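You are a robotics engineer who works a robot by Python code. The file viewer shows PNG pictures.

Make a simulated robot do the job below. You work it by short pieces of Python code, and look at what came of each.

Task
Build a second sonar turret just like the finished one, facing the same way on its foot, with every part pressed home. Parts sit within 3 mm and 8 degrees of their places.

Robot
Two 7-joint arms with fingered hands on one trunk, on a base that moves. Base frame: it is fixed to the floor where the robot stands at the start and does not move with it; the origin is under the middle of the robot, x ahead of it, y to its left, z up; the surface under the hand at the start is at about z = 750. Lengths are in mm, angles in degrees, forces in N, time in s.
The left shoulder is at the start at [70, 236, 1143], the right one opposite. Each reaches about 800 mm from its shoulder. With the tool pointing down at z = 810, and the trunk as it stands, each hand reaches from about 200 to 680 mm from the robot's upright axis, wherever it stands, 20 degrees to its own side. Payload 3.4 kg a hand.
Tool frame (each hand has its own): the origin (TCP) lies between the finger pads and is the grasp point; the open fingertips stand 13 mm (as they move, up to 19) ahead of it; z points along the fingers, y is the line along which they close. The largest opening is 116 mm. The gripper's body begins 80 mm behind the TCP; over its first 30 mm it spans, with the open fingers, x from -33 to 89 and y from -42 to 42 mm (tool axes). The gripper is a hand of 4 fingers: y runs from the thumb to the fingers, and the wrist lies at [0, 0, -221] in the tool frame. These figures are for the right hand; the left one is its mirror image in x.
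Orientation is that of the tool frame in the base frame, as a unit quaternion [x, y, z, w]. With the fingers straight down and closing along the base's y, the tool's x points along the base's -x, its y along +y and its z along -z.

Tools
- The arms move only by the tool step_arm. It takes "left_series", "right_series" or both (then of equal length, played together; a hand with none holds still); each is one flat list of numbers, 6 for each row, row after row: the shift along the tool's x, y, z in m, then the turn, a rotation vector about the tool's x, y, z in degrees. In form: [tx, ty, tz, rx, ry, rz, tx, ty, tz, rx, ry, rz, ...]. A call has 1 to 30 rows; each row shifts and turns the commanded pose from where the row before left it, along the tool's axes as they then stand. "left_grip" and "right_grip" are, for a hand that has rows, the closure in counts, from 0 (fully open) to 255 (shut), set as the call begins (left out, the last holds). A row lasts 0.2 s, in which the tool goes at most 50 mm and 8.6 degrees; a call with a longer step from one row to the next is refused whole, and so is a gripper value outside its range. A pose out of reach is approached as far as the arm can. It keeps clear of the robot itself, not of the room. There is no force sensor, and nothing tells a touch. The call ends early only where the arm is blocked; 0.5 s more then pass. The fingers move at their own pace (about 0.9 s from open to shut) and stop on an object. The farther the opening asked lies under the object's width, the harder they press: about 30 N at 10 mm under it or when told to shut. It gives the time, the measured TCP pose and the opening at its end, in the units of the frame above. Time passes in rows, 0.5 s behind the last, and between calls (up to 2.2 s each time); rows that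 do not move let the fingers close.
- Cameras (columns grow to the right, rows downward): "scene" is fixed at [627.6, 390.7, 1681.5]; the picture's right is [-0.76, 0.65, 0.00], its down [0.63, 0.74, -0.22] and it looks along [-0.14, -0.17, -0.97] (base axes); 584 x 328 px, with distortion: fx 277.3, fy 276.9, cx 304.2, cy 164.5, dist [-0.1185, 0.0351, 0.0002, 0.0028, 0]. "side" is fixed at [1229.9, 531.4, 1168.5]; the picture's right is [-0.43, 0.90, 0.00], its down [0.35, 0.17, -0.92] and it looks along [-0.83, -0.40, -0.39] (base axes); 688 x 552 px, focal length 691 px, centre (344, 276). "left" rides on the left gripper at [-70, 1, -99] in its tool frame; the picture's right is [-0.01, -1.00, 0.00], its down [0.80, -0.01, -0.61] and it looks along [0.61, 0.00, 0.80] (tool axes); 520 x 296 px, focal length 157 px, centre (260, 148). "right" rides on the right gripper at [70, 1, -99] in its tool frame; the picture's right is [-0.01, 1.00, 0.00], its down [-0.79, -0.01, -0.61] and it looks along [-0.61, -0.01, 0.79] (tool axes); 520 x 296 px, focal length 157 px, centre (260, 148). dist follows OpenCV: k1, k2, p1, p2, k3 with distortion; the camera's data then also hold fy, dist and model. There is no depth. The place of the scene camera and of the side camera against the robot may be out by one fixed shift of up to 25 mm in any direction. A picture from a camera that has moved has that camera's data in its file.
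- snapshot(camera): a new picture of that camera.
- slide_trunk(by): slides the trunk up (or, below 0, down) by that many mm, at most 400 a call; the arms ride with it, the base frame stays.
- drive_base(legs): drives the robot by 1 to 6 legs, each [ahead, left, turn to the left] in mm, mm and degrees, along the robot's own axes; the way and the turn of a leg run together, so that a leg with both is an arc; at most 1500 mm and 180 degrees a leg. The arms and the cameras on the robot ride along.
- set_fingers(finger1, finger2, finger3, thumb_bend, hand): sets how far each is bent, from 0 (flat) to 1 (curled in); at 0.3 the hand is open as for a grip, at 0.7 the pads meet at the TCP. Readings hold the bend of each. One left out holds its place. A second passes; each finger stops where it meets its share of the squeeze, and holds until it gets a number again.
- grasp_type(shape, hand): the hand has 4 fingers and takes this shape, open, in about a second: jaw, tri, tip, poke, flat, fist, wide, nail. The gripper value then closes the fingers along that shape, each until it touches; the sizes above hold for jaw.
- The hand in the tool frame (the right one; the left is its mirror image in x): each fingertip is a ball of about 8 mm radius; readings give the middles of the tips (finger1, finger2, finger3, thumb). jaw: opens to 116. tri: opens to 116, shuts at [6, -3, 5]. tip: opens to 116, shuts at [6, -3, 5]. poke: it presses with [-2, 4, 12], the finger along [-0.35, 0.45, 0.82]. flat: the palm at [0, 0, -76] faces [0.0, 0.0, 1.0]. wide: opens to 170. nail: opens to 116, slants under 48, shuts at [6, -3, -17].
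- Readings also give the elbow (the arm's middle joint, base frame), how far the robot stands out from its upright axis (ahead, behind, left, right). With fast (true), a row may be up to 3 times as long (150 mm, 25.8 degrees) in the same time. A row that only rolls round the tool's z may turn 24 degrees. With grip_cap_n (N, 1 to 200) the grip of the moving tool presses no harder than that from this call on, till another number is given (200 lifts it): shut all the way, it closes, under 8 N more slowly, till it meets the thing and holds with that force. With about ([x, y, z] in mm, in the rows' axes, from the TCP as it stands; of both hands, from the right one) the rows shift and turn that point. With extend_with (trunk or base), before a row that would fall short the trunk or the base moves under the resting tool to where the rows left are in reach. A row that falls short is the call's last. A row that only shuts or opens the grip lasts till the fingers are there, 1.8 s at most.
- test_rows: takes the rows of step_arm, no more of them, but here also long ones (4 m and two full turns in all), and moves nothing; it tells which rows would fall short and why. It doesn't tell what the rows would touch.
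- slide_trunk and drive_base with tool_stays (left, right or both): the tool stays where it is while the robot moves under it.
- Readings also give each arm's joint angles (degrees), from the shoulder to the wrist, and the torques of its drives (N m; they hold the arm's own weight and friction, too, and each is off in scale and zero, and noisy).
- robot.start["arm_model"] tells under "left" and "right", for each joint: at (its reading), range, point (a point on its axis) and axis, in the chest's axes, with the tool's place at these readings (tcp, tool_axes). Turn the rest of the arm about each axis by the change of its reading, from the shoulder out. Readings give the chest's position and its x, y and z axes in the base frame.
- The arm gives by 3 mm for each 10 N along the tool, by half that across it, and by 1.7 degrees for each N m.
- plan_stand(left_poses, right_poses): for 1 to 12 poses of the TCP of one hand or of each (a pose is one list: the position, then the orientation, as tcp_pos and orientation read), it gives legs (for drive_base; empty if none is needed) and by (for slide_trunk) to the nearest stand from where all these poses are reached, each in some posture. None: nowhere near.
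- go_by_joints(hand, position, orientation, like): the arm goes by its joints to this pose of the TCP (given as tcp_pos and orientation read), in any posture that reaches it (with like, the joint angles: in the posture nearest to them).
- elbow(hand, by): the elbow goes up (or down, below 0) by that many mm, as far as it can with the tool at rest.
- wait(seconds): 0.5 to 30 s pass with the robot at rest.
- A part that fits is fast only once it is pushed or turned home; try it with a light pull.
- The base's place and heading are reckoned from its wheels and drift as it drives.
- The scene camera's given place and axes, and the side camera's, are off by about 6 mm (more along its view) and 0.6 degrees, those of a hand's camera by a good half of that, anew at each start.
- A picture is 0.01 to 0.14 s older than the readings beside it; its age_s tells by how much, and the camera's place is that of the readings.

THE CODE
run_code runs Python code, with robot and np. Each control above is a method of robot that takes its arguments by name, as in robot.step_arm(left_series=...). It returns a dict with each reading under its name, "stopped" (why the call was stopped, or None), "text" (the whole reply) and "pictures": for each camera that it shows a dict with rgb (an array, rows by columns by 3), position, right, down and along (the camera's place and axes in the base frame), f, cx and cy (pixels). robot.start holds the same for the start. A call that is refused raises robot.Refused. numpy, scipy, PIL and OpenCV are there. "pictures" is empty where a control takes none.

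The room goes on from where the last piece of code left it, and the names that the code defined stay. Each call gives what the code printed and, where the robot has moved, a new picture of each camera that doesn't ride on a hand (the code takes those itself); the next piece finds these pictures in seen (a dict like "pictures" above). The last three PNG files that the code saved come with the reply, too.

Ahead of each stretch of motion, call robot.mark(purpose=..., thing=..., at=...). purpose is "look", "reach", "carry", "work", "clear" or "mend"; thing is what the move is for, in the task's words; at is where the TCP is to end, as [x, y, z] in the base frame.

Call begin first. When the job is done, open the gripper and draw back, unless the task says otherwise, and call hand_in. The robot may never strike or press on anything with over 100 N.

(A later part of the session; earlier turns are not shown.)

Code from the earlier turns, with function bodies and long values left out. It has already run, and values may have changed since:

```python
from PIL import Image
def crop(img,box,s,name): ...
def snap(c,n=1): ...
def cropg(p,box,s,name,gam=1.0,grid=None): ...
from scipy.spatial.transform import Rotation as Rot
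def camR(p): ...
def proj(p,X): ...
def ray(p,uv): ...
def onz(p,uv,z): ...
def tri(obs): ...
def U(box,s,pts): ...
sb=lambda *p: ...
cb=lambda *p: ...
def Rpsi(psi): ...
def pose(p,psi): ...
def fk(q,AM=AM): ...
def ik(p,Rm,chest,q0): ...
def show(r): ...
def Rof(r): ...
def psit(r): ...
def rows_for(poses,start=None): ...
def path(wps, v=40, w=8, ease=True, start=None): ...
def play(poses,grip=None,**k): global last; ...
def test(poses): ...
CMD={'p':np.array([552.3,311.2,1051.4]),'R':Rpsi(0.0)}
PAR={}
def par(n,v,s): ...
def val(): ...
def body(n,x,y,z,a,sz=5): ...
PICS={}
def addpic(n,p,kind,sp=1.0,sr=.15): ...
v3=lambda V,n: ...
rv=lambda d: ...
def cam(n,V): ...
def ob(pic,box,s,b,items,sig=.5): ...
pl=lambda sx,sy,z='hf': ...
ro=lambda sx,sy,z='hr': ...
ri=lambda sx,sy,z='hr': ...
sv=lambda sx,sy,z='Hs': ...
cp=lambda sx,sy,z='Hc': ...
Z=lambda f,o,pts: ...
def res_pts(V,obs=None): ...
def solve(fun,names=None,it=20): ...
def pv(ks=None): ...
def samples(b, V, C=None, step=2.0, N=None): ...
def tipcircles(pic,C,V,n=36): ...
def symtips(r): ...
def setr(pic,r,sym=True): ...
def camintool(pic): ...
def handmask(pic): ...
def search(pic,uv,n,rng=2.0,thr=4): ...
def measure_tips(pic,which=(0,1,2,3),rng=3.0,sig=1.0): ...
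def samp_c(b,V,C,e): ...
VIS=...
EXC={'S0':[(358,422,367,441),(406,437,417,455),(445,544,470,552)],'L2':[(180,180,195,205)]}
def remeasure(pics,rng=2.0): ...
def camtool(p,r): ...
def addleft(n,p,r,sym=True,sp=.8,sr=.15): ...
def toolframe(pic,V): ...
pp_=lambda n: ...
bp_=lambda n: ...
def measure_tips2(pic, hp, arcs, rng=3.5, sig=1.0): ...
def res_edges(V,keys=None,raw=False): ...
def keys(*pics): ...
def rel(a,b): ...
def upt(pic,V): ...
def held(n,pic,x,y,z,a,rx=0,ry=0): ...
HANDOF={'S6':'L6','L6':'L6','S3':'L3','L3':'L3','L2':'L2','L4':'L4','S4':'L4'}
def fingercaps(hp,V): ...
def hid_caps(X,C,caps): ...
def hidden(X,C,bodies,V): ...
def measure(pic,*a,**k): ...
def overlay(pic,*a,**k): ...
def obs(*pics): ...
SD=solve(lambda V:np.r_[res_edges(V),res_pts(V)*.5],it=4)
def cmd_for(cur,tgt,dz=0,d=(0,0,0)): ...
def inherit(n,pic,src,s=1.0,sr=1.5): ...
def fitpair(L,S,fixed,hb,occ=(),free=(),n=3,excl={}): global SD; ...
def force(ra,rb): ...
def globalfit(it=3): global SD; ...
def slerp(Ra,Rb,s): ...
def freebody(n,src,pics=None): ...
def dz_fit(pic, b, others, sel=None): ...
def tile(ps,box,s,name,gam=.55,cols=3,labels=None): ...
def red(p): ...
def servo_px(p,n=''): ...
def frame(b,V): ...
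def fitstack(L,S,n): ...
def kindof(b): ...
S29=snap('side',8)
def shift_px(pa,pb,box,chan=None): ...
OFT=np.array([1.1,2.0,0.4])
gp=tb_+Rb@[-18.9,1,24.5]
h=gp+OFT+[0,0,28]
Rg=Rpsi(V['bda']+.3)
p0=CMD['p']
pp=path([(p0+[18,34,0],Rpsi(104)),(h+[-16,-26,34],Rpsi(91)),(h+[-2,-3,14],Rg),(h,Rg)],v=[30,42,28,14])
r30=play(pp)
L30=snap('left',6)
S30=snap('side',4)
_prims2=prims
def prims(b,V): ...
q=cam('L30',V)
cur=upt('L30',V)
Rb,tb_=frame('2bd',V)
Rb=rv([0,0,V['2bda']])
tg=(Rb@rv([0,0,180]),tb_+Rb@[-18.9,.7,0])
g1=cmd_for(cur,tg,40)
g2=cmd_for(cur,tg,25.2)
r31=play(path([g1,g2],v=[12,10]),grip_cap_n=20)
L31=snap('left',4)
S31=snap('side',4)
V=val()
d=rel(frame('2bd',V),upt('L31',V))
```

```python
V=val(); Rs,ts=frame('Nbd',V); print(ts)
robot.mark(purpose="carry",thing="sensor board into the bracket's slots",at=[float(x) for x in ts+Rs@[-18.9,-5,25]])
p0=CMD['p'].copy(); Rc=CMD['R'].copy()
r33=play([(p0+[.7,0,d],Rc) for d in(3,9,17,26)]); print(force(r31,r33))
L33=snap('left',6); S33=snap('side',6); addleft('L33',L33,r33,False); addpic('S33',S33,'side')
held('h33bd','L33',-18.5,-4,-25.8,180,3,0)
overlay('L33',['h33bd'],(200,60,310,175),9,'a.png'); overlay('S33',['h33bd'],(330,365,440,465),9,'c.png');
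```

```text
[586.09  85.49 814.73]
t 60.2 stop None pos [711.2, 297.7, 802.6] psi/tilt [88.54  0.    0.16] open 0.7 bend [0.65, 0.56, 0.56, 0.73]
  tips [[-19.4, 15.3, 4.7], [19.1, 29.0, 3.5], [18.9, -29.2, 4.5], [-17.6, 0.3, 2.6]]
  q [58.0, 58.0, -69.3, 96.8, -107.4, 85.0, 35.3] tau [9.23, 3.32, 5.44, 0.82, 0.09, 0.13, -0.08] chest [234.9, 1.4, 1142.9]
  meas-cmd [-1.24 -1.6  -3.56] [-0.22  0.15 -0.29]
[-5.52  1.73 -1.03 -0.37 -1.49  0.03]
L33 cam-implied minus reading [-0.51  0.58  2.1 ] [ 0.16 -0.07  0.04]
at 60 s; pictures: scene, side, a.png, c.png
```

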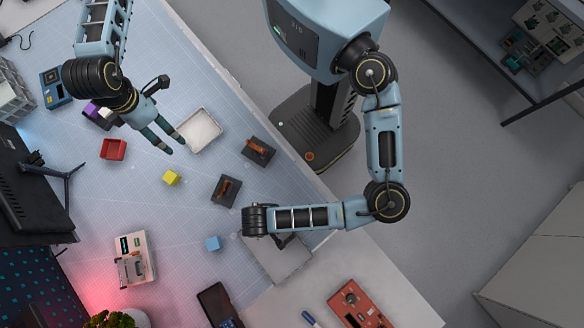

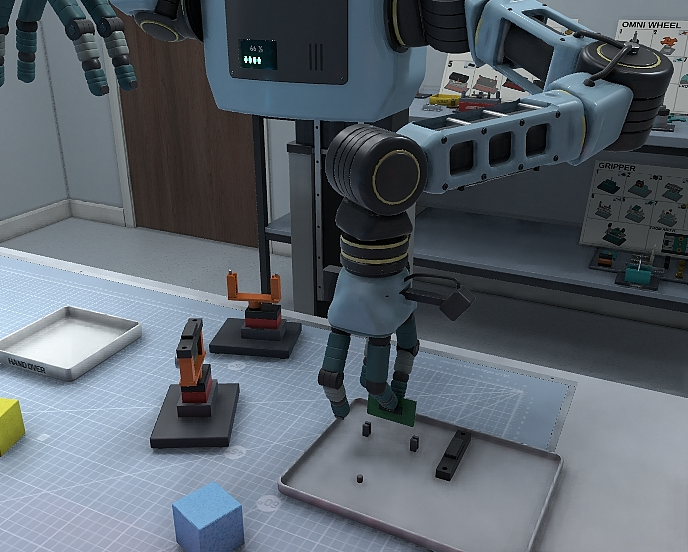

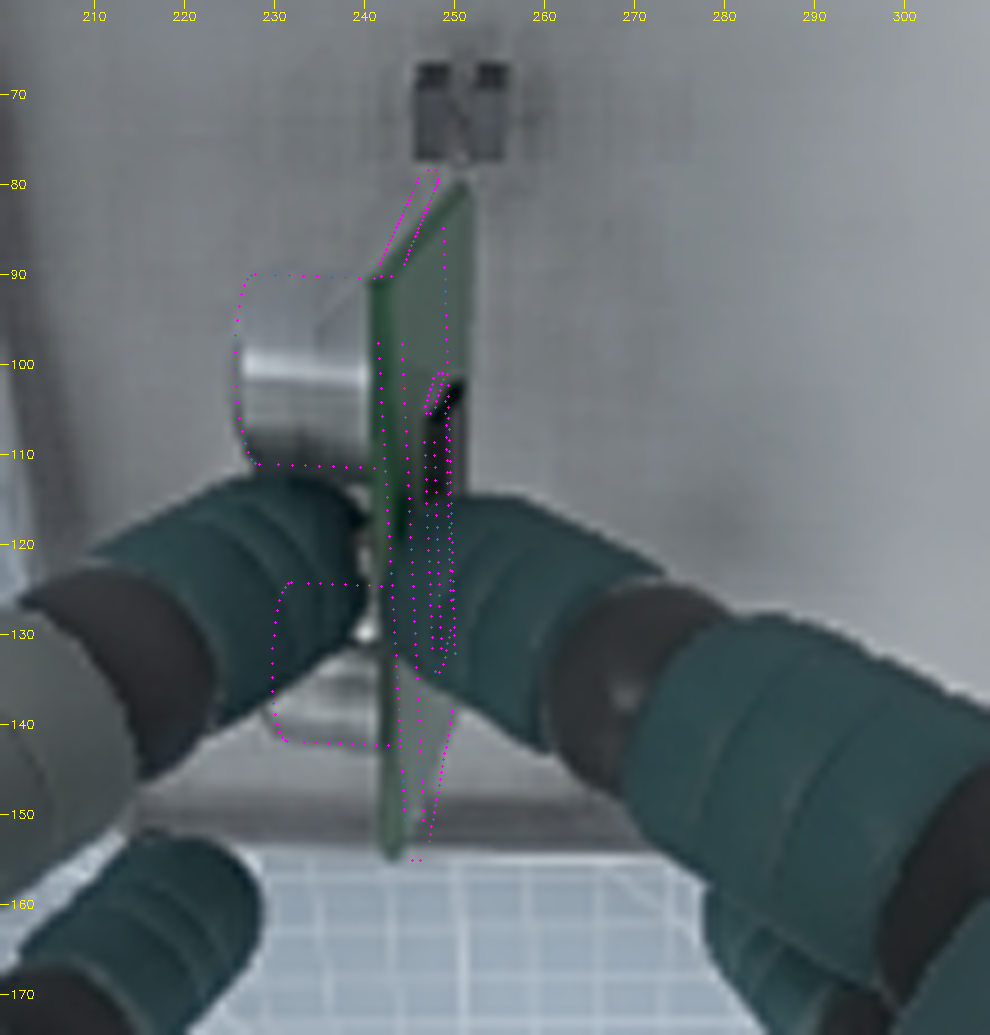

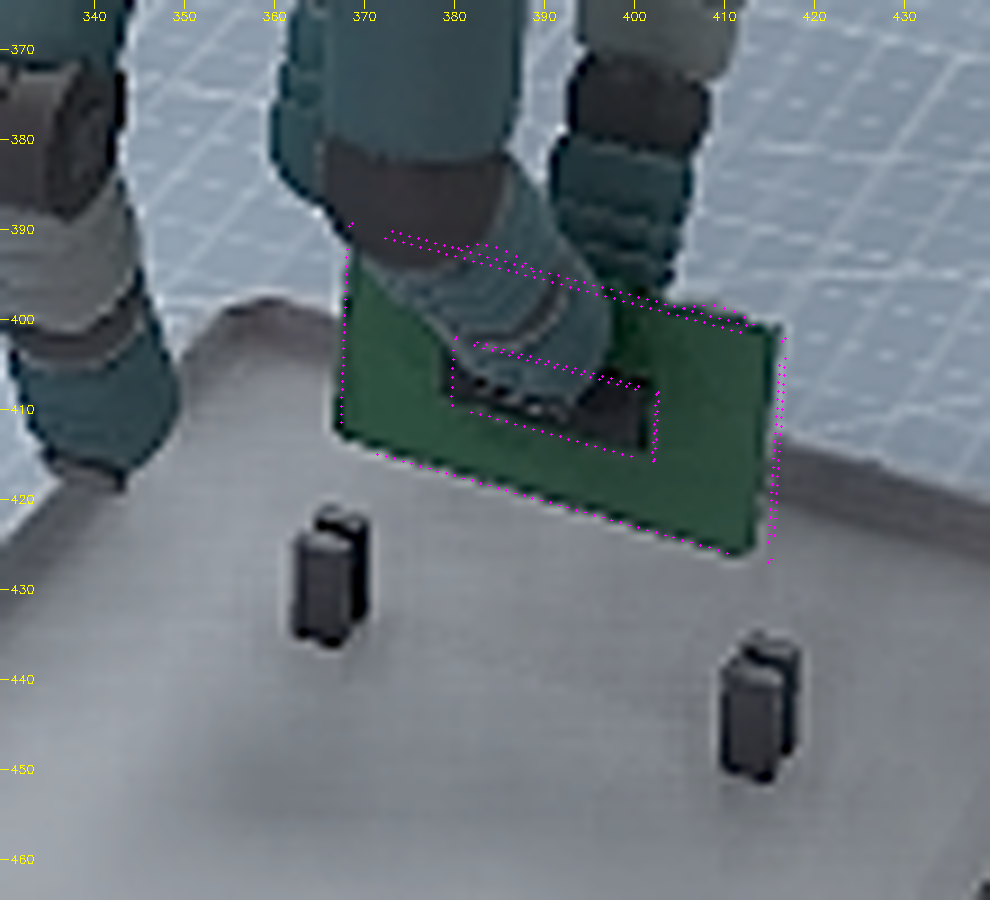

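```python
PAR['reye'][:]=[7.9,7.9,1e-4]; PAR['eye'][:]=[13,13,1e-4]; PAR['zeye'][0]=13.2; PAR['Hb'][0]=26.3; PAR['tch'][:]=[1.8,1.8,1e-4]
ob('L33',(200,60),9,'h33bd',[('-Lb/2,0,Hb',(392,860)),('Lb/2,0,Hb',(378,280)),('Lb/2,0,0',(463,181))])
ob('S33',(330,365),9,'h33bd',[('Lb/2,0,Hb',(781,327)),('Lb/2,-tb/2,0',(750,561)),('-Lb/2,-tb/2,0',(334,432))])
PAR['h33bdrx'][2]=10
solve(lambda V:res_pts(V,obs('L33','S33')),pp_('L33')+bp_('h33bd'),8)
fitpair('L33','S33',[],['h33bd']); V=val()
overlay('L33',['h33bd'],(215,65,285,165),10,'a.png'); overlay('S33',['h33bd'],(350,375,430,440),12,'c.png');
cur=frame('h33bd',V); tg=frame('Nbd',V); h=cmd_for(cur,tg,38); print(h[0],np.degrees(Rot.from_matrix(h[1]@Rpsi(107).T).as_rotvec()))
p0,Ra=CMD['p'],CMD['R']
pp=path([(p0+[-6,-10,32],slerp(Ra,h[1],.05)),(p0+[-36,-56,78],slerp(Ra,h[1],.3)),(h[0]+[14,26,24],slerp(Ra,h[1],.92)),(h[0]+[1,3,12],h[1]),h],v=[22,34,36,24,10]); test(pp)
```

```text
L33tx -0.6±0.7; L33ty -0.4±0.4; L33tz 0.8±0.6; L33rx -0.0±0.1; L33ry 0.0±0.1; L33rz -0.0±0.1; h33bdx -17.9±0.3; h33bdy -1.9±0.2; h33bdz -25.5±0.6; h33bda 179.1±0.4; h33bdrx 11.6±0.4; h33bdry -0.4±0.4
tool [710.21 297.52 804.5 ] cmd [712.44 299.3  806.16] rms {('L33', 'h33bd'): 0.83, ('S33', 'h33bd'): 0.46}
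[600.09  72.98 878.41] [-2.95 11.07  1.46]
12 every row is in reach
left fingertips at the last pose, as now bent (base frame): [[577.0, 84.0, 876.0], [576.0, 43.0, 880.0], [630.0, 61.0, 867.0], [592.0, 88.0, 876.0]]
at 60 s; pictures: scene, side, a.png, c.png
```

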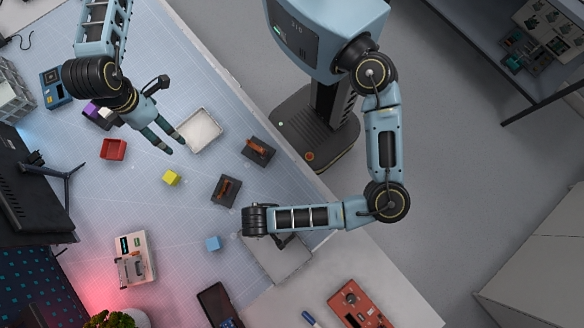

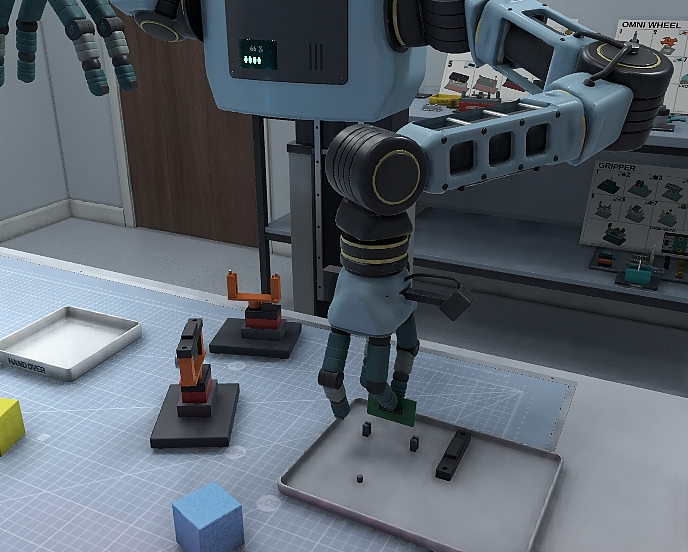

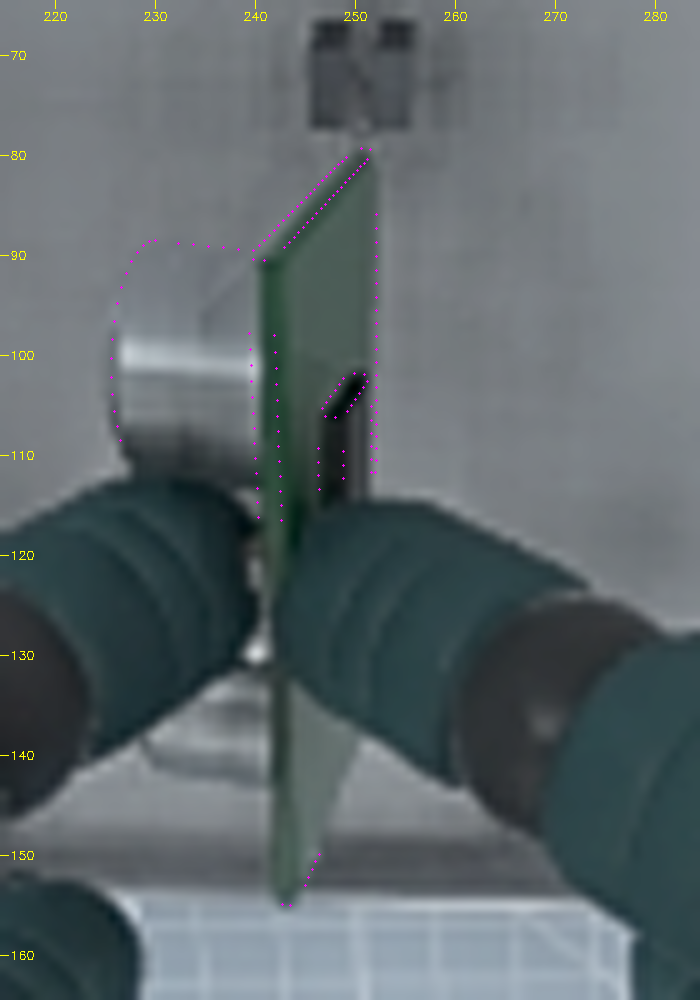

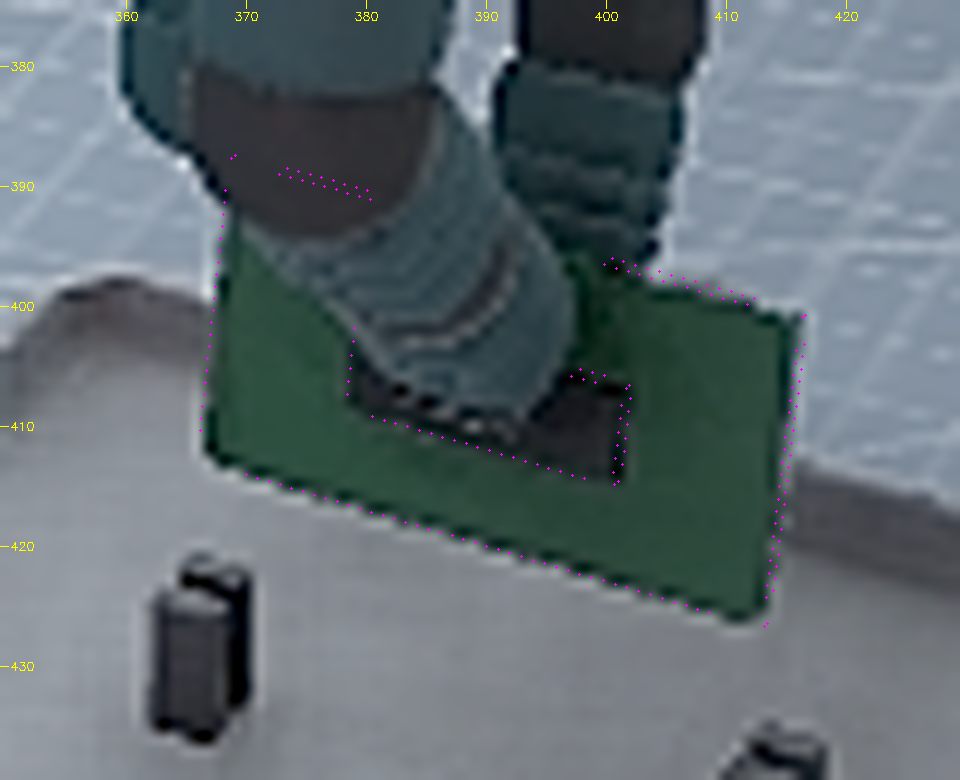

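```python
h=(h[0]+[-.8,0,-2.2],h[1])
pp=path([(p0+[-6,-10,32],slerp(Ra,h[1],.05)),(p0+[-36,-56,76],slerp(Ra,h[1],.3)),(h[0]+[10,26,22],slerp(Ra,h[1],.92)),(h[0]+[1,3,12],h[1]),h],v=[20,30,32,22,10])
r34=play(pp)
L34=snap('left',6); S34=snap('side',6); addleft('L34',L34,r34,False); addpic('S34',S34,'side')
inherit('h34bd','L34','h33bd',1.5,3); fitpair('L34','S34',['N','Nsv','Nbr'],['h34bd']); V=val()
print('board rel. seat',rel(frame('Nbd',V),frame('h34bd',V)))
overlay('L34',['N','Nsv','Nbr','h34bd'],(205,40,305,165),8,'a.png');overlay('S34',['Nsv','Nbr','h34bd'],(215,225,300,310),12,'b.png');
```

```text
t 63.2 stop None pos [596.2, 70.0, 875.9] psi/tilt [107.93 -11.19  -3.  ] open 0.2 bend [0.65, 0.56, 0.56, 0.74]
  tips [[-19.4, 15.3, 4.7], [19.1, 29.0, 3.5], [18.9, -29.2, 4.5], [-18.2, 1.5, 0.9]]
  q [65.7, 33.4, -73.3, 111.7, -96.2, 99.7, 94.0] tau [8.73, 0.91, 4.86, 1.15, 0.13, -0.05, -0.09] chest [233.8, 1.4, 1143.4]
  meas-cmd [-3.09 -2.98 -0.31] [-0.02  0.22 -0.48]
L34 cam-implied minus reading [ 0.04 -0.49 -0.71] [ 0.14 -0.03  0.01]
L34tx 1.0±0.3; L34ty 0.6±0.3; L34tz -0.0±0.3; L34rx 0.1±0.1; L34ry 0.0±0.1; L34rz -0.0±0.1; h34bdx -19.2±0.2; h34bdy -1.9±0.2; h34bdz -24.3±0.3; h34bda 180.5±0.4; h34bdrx 8.5±0.5; h34bdry 0.3±0.5
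tool [597.15  70.51 875.43] cmd [599.29  72.98 876.21] rms {('L34', 'N'): 0.49, ('L34', 'Nsv'): 0.82, ('L34', 'Nbr'): 0.56, ('L34', 'h34bd'): 0.79, ('S34', 'h34bd'): 0.48}
board rel. seat (array([ 1.81,  0.89, 37.51]), array([ 3.07, -1.07,  1.13]))
at 63 s; pictures: scene, side, a.png, b.png
```

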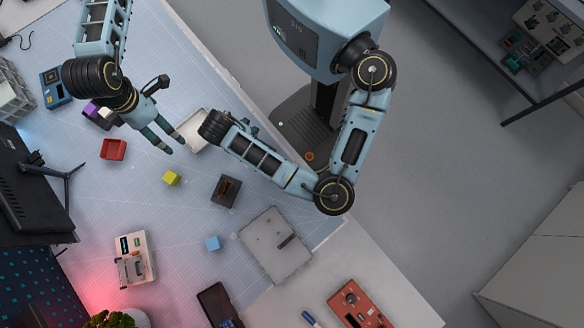

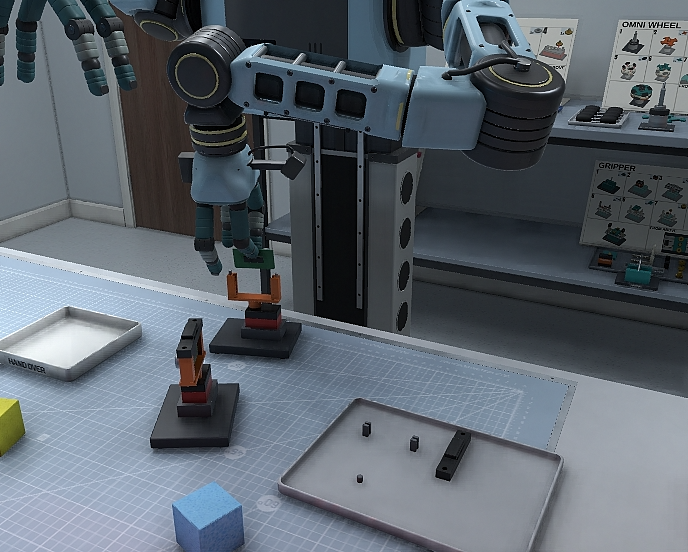

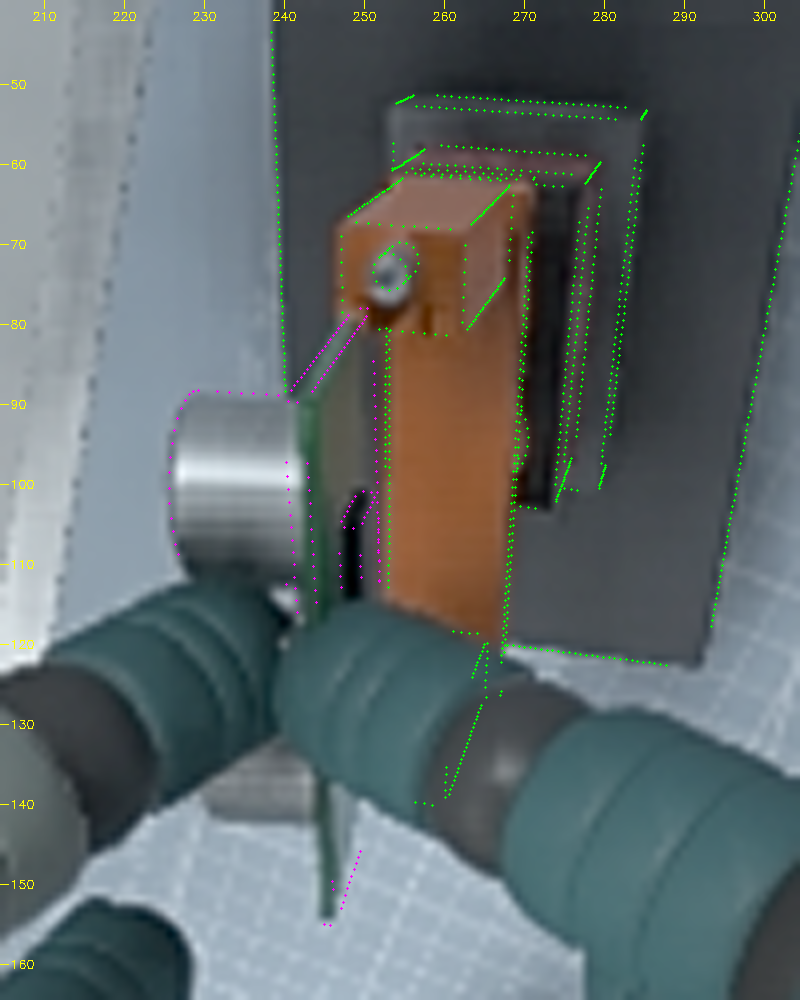

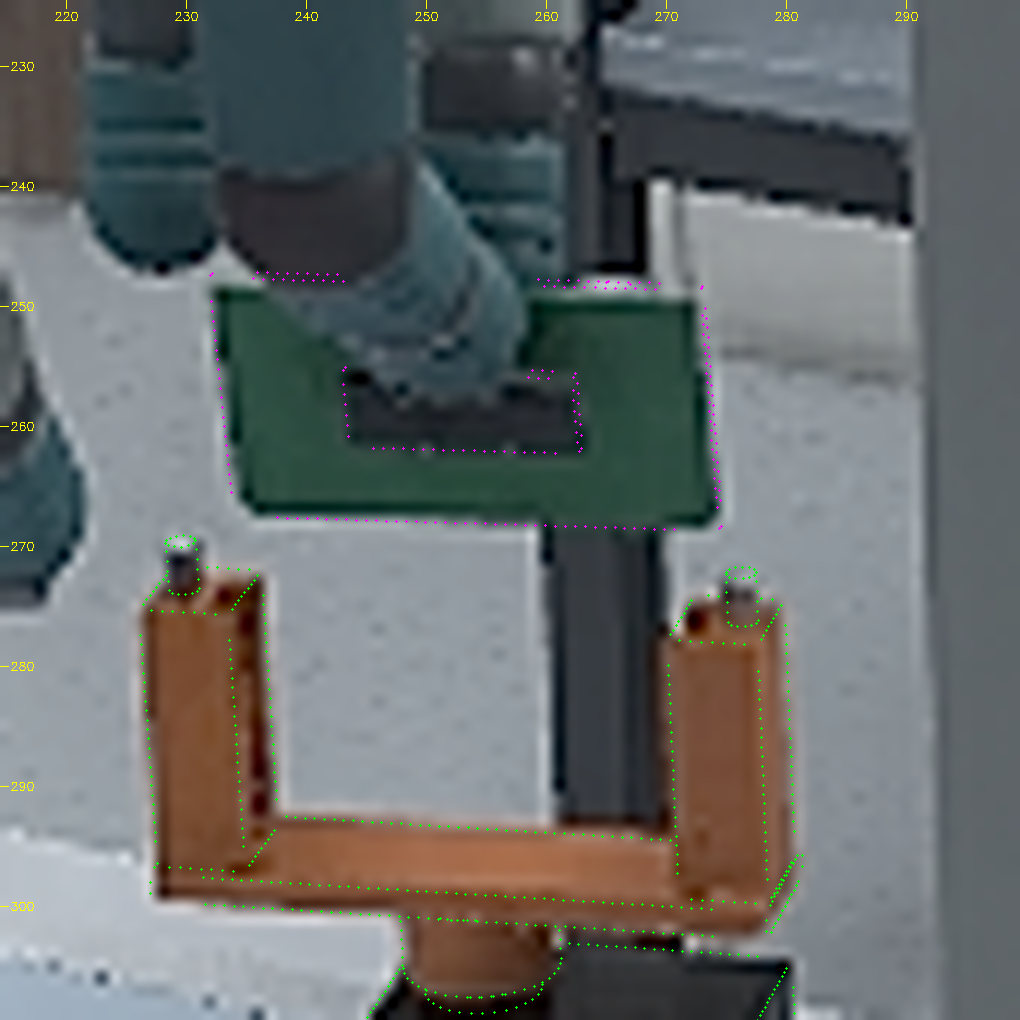

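```python
L34b=snap('left',12); S34b=snap('side',12)
def enh(p,box,s,name,lo=20,hi=150):
    a=np.clip((p['rgb'].astype(float)-lo)/(hi-lo),0,1); g=a.mean(2,keepdims=True); a=np.clip(g+1.8*(a-g),0,1); cropg((a*255).astype(np.uint8),box,s,name,.8,5)
enh(L34b,(222,60,272,120),18,'a.png'); enh(L34b,(222,112,272,162),18,'b.png'); enh(S34b,(222,238,286,284),18,'c.png',10,190)
```

```text
at 63 s; pictures: a.png, b.png, c.png
```

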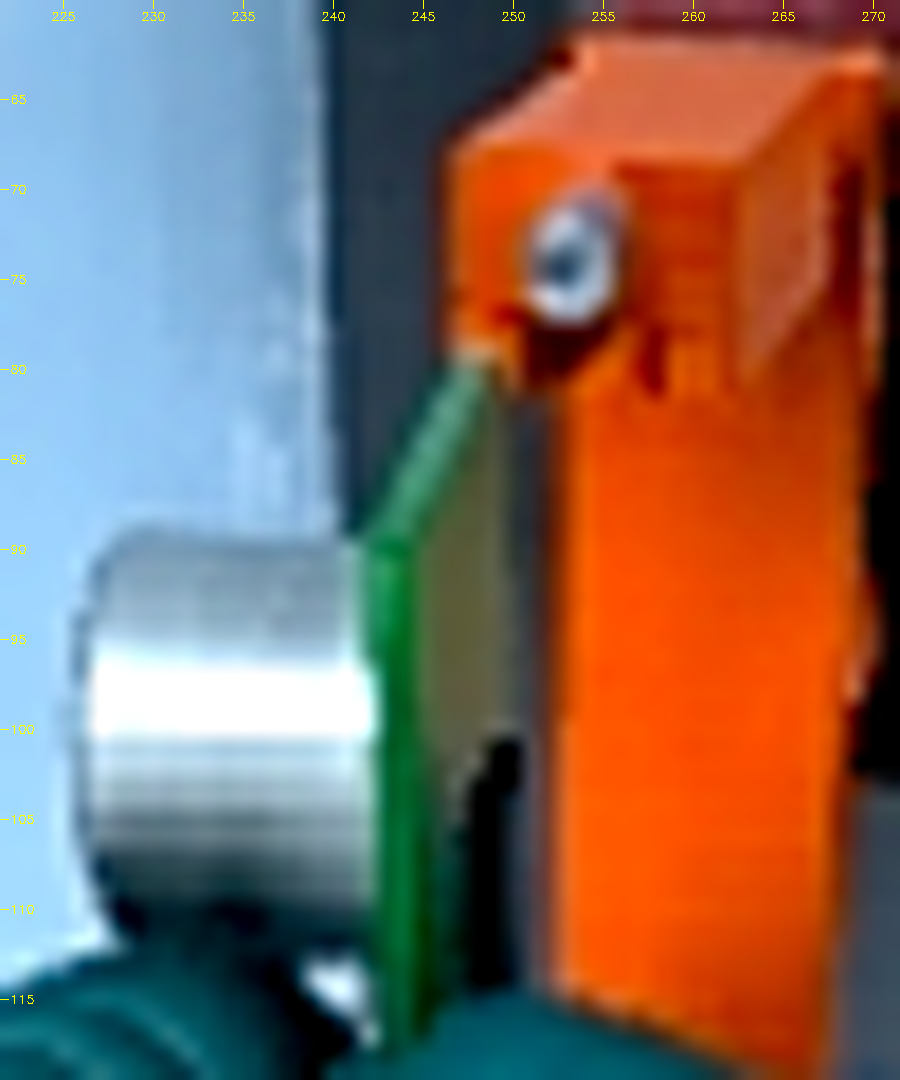

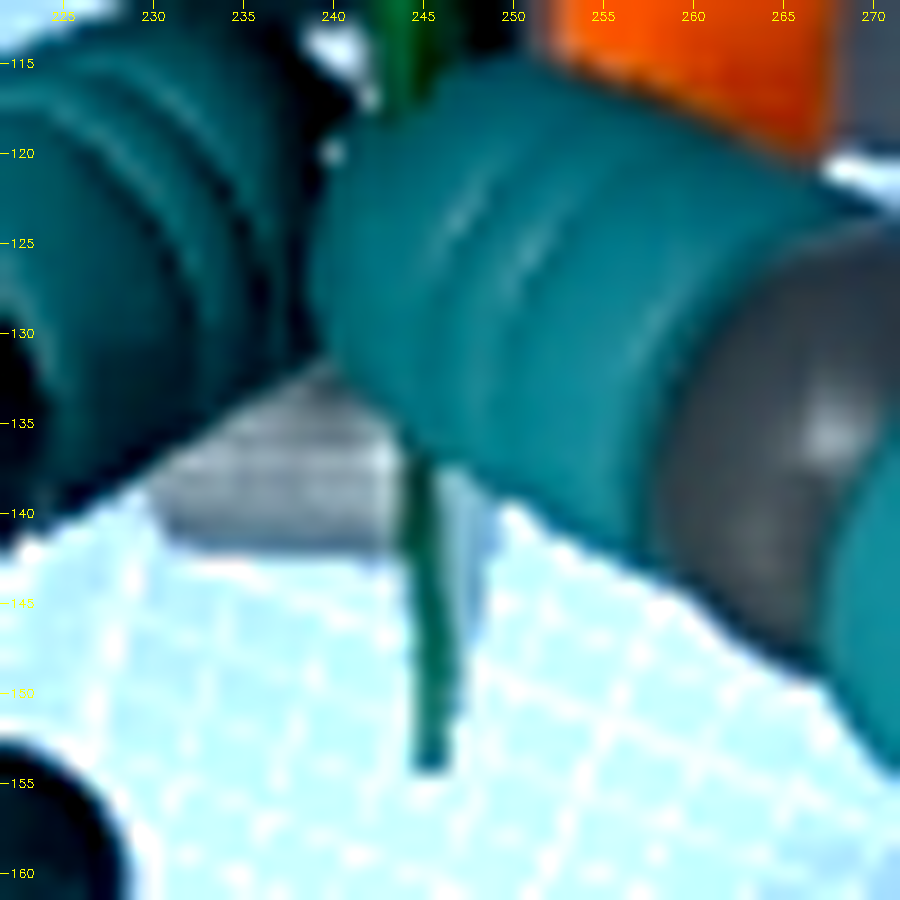

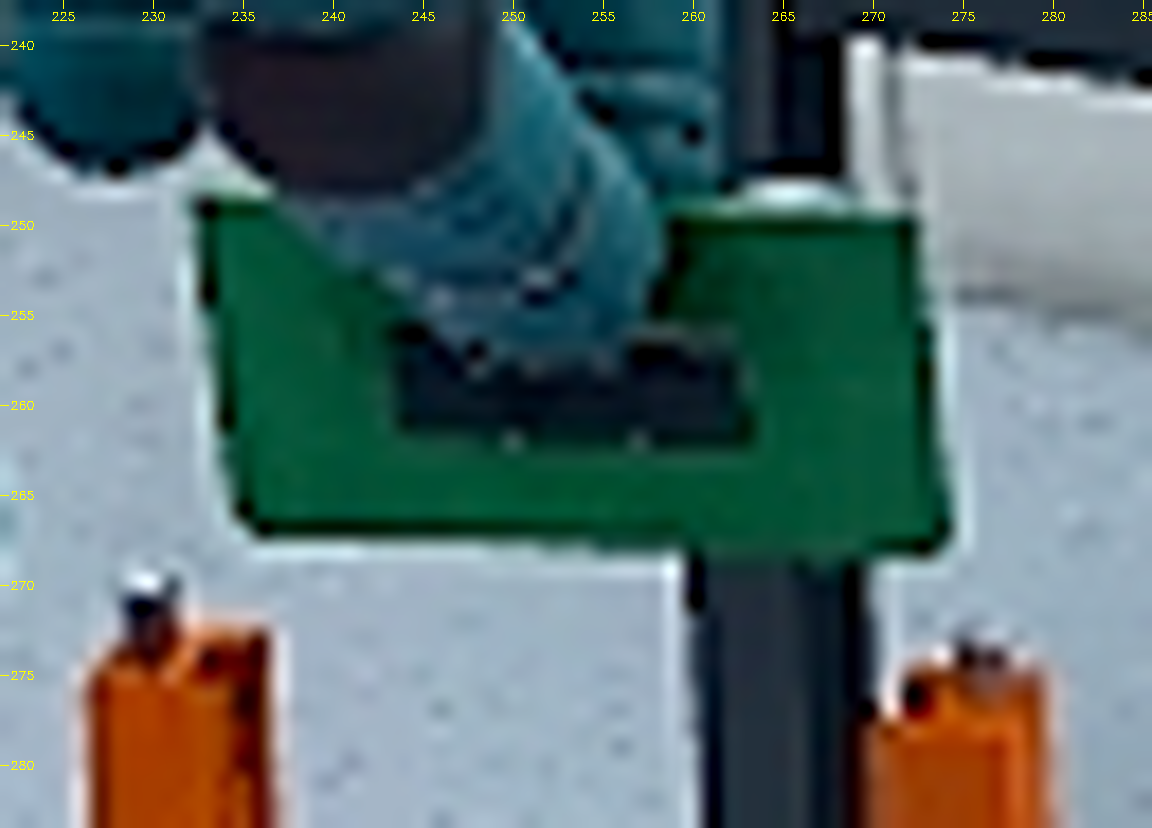

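```python
for i,v in enumerate((20,0,5,-23,23,-10)): par(f'lam{i}',v,8)
par('chf',1.5,.4)
ob('L34',(222,60),18,'h34bd',[('Lb/2,0,Hb',(385,540)),('Lb/2,0,chf',(478,352)),('lam0,-tb/2,0',(509,440)),('lam1,-tb/2,0',(508,720)),('lam2,0,Hb',(403,1000))],.3)
ob('L34',(222,112),18,'h34bd',[('-Lb/2,0,Hb',(431,772)),('lam5,0,Hb',(419,520))],.3)
ob('S34',(222,238),18,'h34bd',[('-Lb/2,-tb/2,Hb',(192,195)),('Lb/2,-tb/2,Hb',(917,213)),('-Lb/2,-tb/2,chf',(228,514)),('Lb/2,-tb/2,chf',(948,532)),('lam3,-tb/2,0',(262,538)),('lam4,-tb/2,0',(922,557))],.3)
for k in bp_('h34bd'): PAR[k][2]=5
def k2(L,S): return [k for k in keys(L,S) if not k[1].endswith('bd')]
SD.update(solve(lambda V:np.r_[res_edges(V,k2('L34','S34')),res_pts(V,obs('L34','S34'))],pp_('L34')+bp_('h34bd')+['Lb','Hb','chf']+[f'lam{i}' for i in range(6)],10))
pv(bp_('h34bd')+['Lb','Hb','chf']); V=val(); print(res_pts(V,obs('L34','S34')).reshape(-1,2).T)
print('board rel. seat',rel(frame('Nbd',V),frame('h34bd',V)))
overlay('L34',['N','Nsv','Nbr','h34bd'],(215,55,285,165),10,'a.png');overlay('S34',['Nsv','Nbr','h34bd'],(220,238,286,305),15,'b.png');
```

```text
h34bdx -19.2±0.2; h34bdy -3.4±0.2; h34bdz -24.4±0.4; h34bda 179.5±0.3; h34bdrx 4.4±0.4; h34bdry 0.5±0.4; Lb 49.8±0.3; Hb 25.6±0.4; chf 1.7±0.3
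[[-0.56  0.34 -0.33  0.65 -0.31  0.1   0.32 -0.28  0.53  0.8   0.68  0.03 -0.  ]
 [ 1.24 -0.53  0.01  0.05  0.03  0.28 -0.02  0.27  1.25 -0.67  0.74 -0.8   0.07]]
board rel. seat (array([ 1.79,  2.42, 37.39]), array([ 7.18, -1.13,  0.19]))
at 63 s; pictures: a.png, b.png
```

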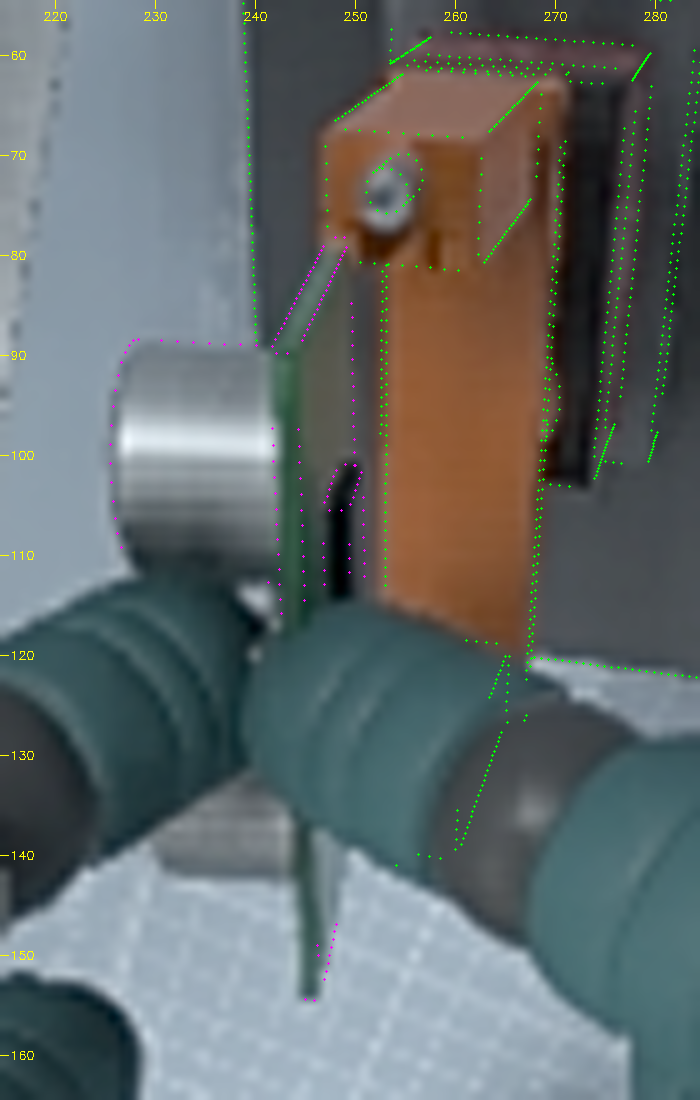

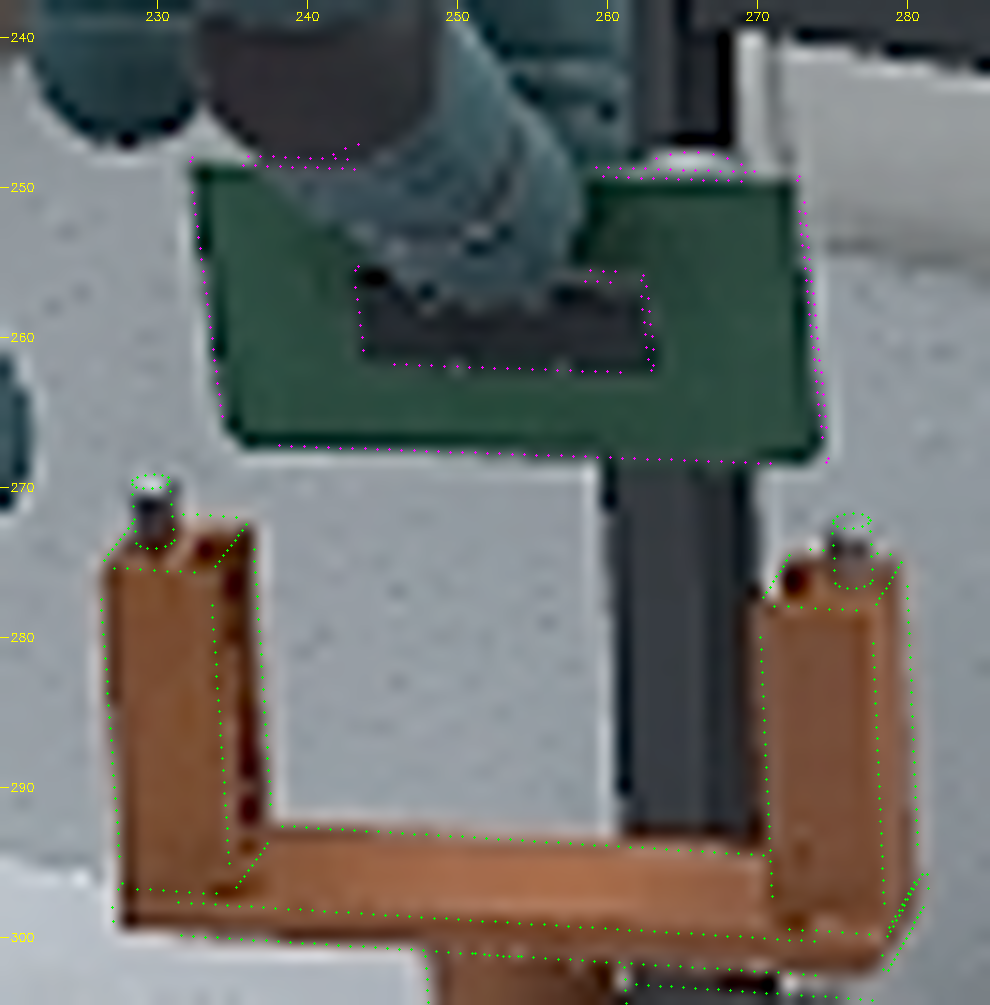

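```python
V=val(); cur=frame('h34bd',V); tg=frame('Nbd',V); g=cmd_for(cur,tg,31)
r35=play(path([g],v=4,w=3.5))
L35=snap('left',10); S35=snap('side',10); addleft('L35',L35,r35,False); addpic('S35',S35,'side')
inherit('h35bd','L35','h34bd',1.,1.5); fitpair('L35','S35',['N','Nsv','Nbr'],['h35bd']); V=val()
print('board rel. seat',rel(frame('Nbd',V),frame('h35bd',V)))
im=overlay('L35',['N','Nsv','Nbr','h35bd'],(222,60,272,162),10,None); a=np.clip((L35['rgb'].astype(float)-20)/130,0,1); g_=a.mean(2,keepdims=True); a=np.clip(g_+1.6*(a-g_),0,1)
Image.fromarray(np.hstack([im,cropg((a*255).astype(np.uint8),(222,60,272,162),10,None,.8,5)])).save('a.png')
overlay('S35',['Nsv','Nbr','h35bd'],(220,238,286,305),15,'b.png');
```

```text
t 64.3 stop None pos [595.7, 69.1, 871.0] psi/tilt [107.94  -4.25  -2.14] open 0.2 bend [0.65, 0.56, 0.56, 0.74]
  tips [[-19.4, 15.3, 4.7], [19.1, 29.0, 3.5], [18.9, -29.2, 4.5], [-18.2, 1.5, 0.9]]
  q [67.2, 34.7, -76.3, 117.4, -102.2, 97.2, 97.9] tau [9.07, 0.9, 4.85, 1.08, 0.06, -0.08, -0.01] chest [235.2, 0.5, 1143.8]
  meas-cmd [-3.26 -2.38 -0.39] [-0.17  0.4  -0.28]
L35 cam-implied minus reading [0.59 1.03 0.44] [ 0.08 -0.05  0.13]
L35tx 1.2±0.2; L35ty -0.1±0.3; L35tz -0.1±0.3; L35rx 0.0±0.1; L35ry 0.0±0.1; L35rz 0.0±0.1; h35bdx -18.9±0.2; h35bdy -3.5±0.2; h35bdz -25.0±0.3; h35bda 180.7±0.4; h35bdrx 4.4±0.5; h35bdry 0.3±0.5
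tool [597.14  69.58 871.1 ] cmd [598.96  71.48 871.39] rms {('L35', 'N'): 0.53, ('L35', 'Nsv'): 0.62, ('L35', 'Nbr'): 0.46, ('L35', 'h35bd'): 0.84, ('S35', 'h35bd'): 0.41}
board rel. seat (array([ 0.1 , -0.06, 31.52]), array([0.32, 0.34, 1.44]))
at 64 s; pictures: scene, side, a.png, b.png
```

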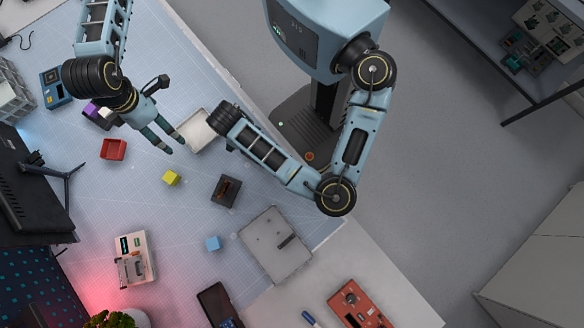

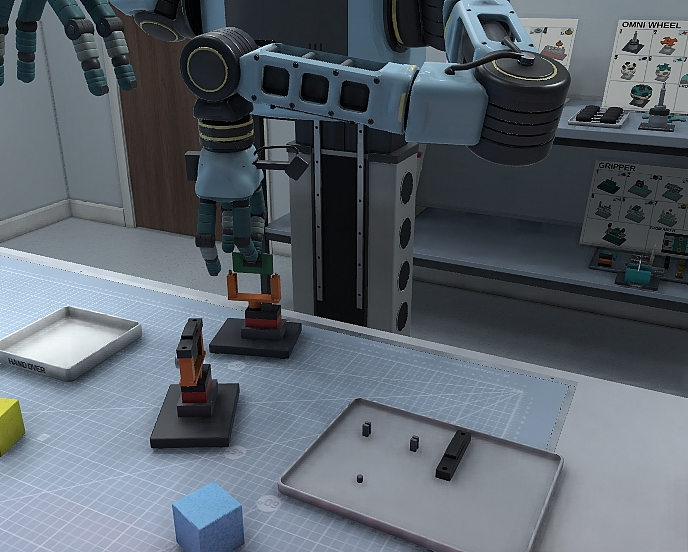

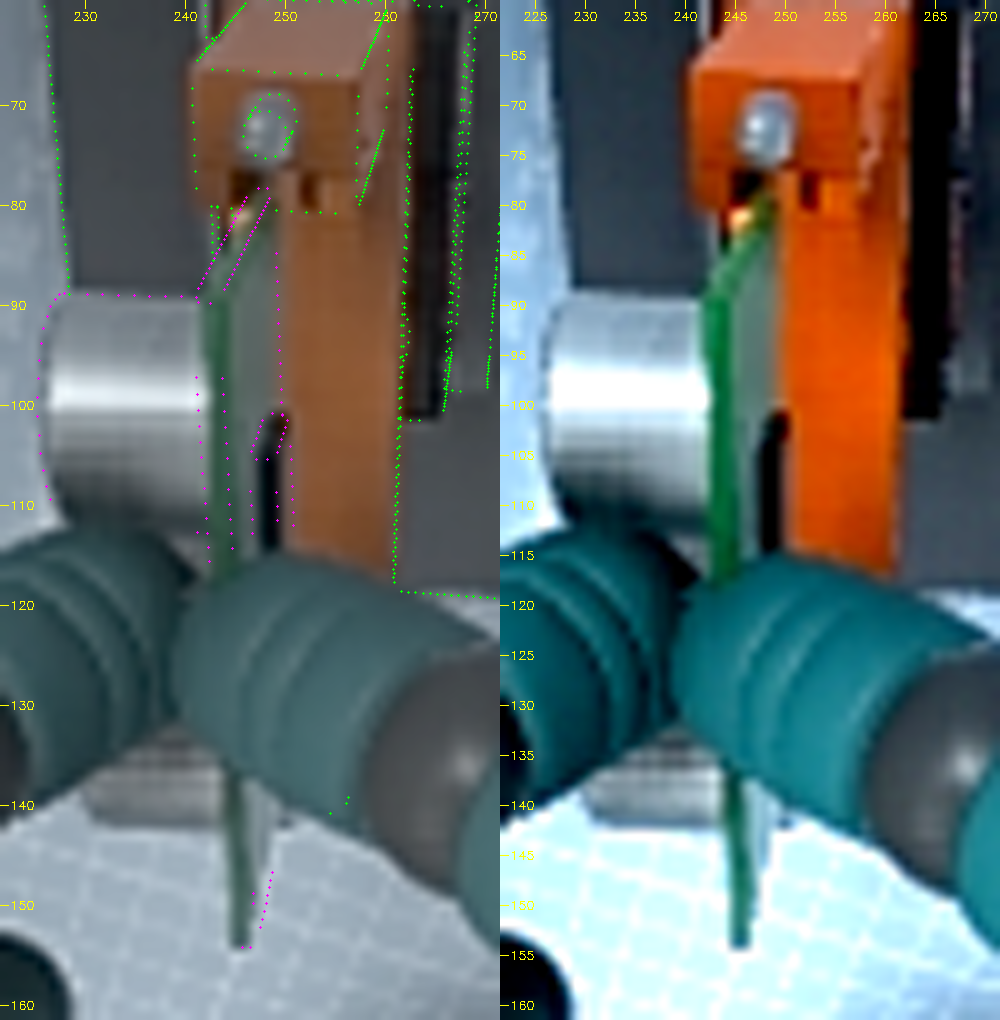

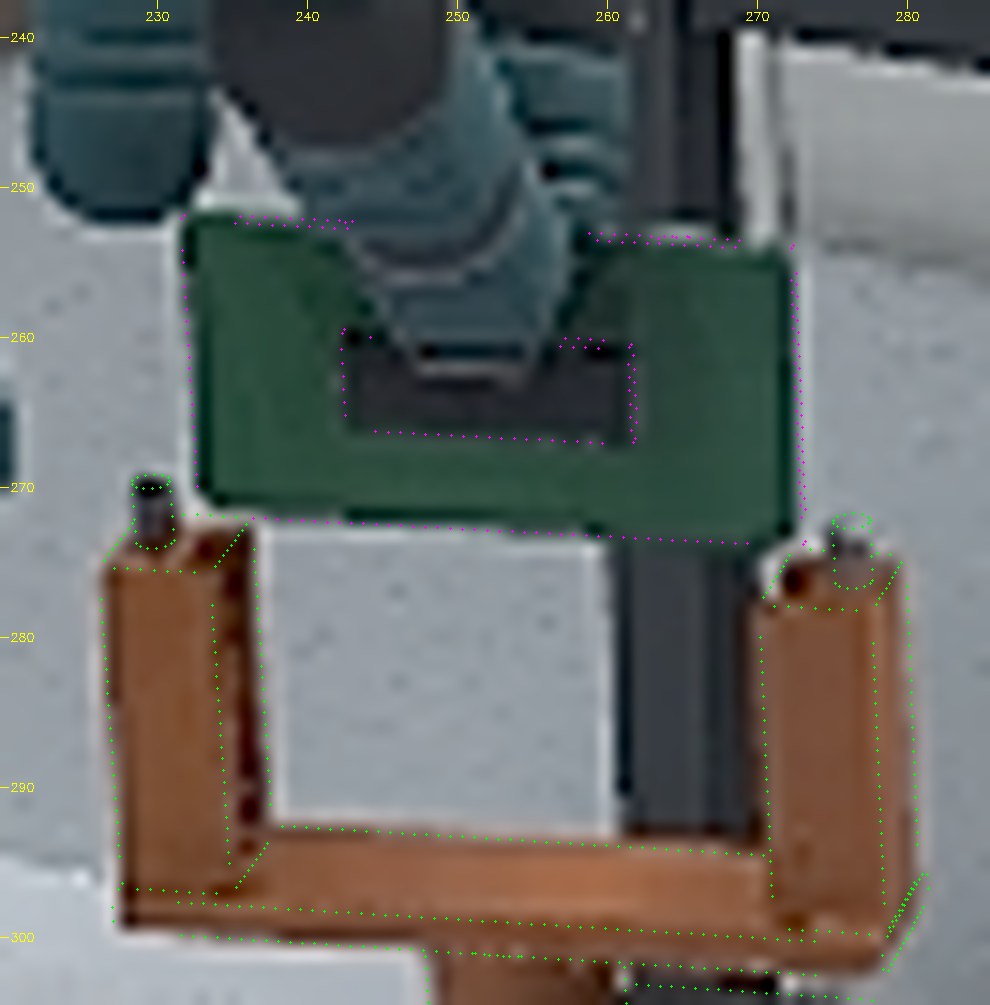

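```python
V=val(); cur=frame('h35bd',V); tg=frame('Nbd',V); cur=(cur[0]@rv([0,0,-1.0]),cur[1])
r36=play([cmd_for(cur,tg,z) for z in(29.5,27,24,20,16)]); print(force(r35,r36))
L36=snap('left',6); S36=snap('side',6); addleft('L36',L36,r36,False); addpic('S36',S36,'side')
inherit('h36bd','L36','h34bd',1.,1.5); fitpair('L36','S36',['N','Nsv','Nbr'],['h36bd']); V=val()
print('board rel. seat',rel(frame('Nbd',V),frame('h36bd',V)))
def both(L,bodies,box,s,name,lo=20,hi=150):
    im=overlay(L,bodies,box,s,None); a=np.clip((PICS[L]['p']['rgb'].astype(float)-lo)/(hi-lo),0,1); g_=a.mean(2,keepdims=True); a=np.clip(g_+1.5*(a-g_),0,1)
    Image.fromarray(np.hstack([im,cropg((a*255).astype(np.uint8),box,s,None,.8,5)])).save(name)
both('L36',['N','Nsv','Nbr','h36bd'],(222,60,272,170),9,'a.png')
overlay('S36',['Nsv','Nbr','h36bd'],(220,250,286,330),13,'b.png'); servo_px(S29); servo_px(S36)
```

```text
t 65.7 stop None pos [596.7, 67.6, 855.5] psi/tilt [107.46  -3.81  -1.9 ] open 0.2 bend [0.65, 0.56, 0.56, 0.74]
  tips [[-19.4, 15.3, 4.7], [19.1, 29.0, 3.5], [18.9, -29.2, 4.5], [-18.2, 1.5, 0.9]]
  q [65.9, 34.5, -77.9, 116.8, -104.6, 95.8, 97.1] tau [8.42, 0.76, 4.77, 1.28, 0.01, -0.1, -0.06] chest [235.2, 0.5, 1143.8]
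  meas-cmd [-2.04 -3.49 -0.31] [-0.37  0.14 -0.32]
[ 0.92 -0.08  1.13  0.05  0.24  0.04]
L36 cam-implied minus reading [ 0.99  1.14 -1.23] [0.24 0.04 0.01]
L36tx -0.0±0.2; L36ty 1.2±0.2; L36tz 0.2±0.2; L36rx -0.0±0.1; L36ry 0.1±0.1; L36rz 0.0±0.1; h36bdx -18.7±0.2; h36bdy -3.4±0.2; h36bdz -24.9±0.3; h36bda 180.5±0.4; h36bdrx 4.9±0.5; h36bdry -0.3±0.6
tool [596.99  69.3  855.08] cmd [598.74  71.09 855.81] rms {('L36', 'N'): 0.63, ('L36', 'Nsv'): 0.48, ('L36', 'Nbr'): 0.55, ('L36', 'h36bd'): 0.91, ('S36', 'h36bd'): 0.45}
board rel. seat (array([-0.24, -0.31, 15.56]), array([-0.6 ,  0.9 ,  0.78]))
 top 318.03 318.73 319.32 left 245.74 244.95 right 281.13
 top 318.18 318.8 319.38 left 245.73 244.95 right 281.13
at 66 s; pictures: scene, side, a.png, b.png
```

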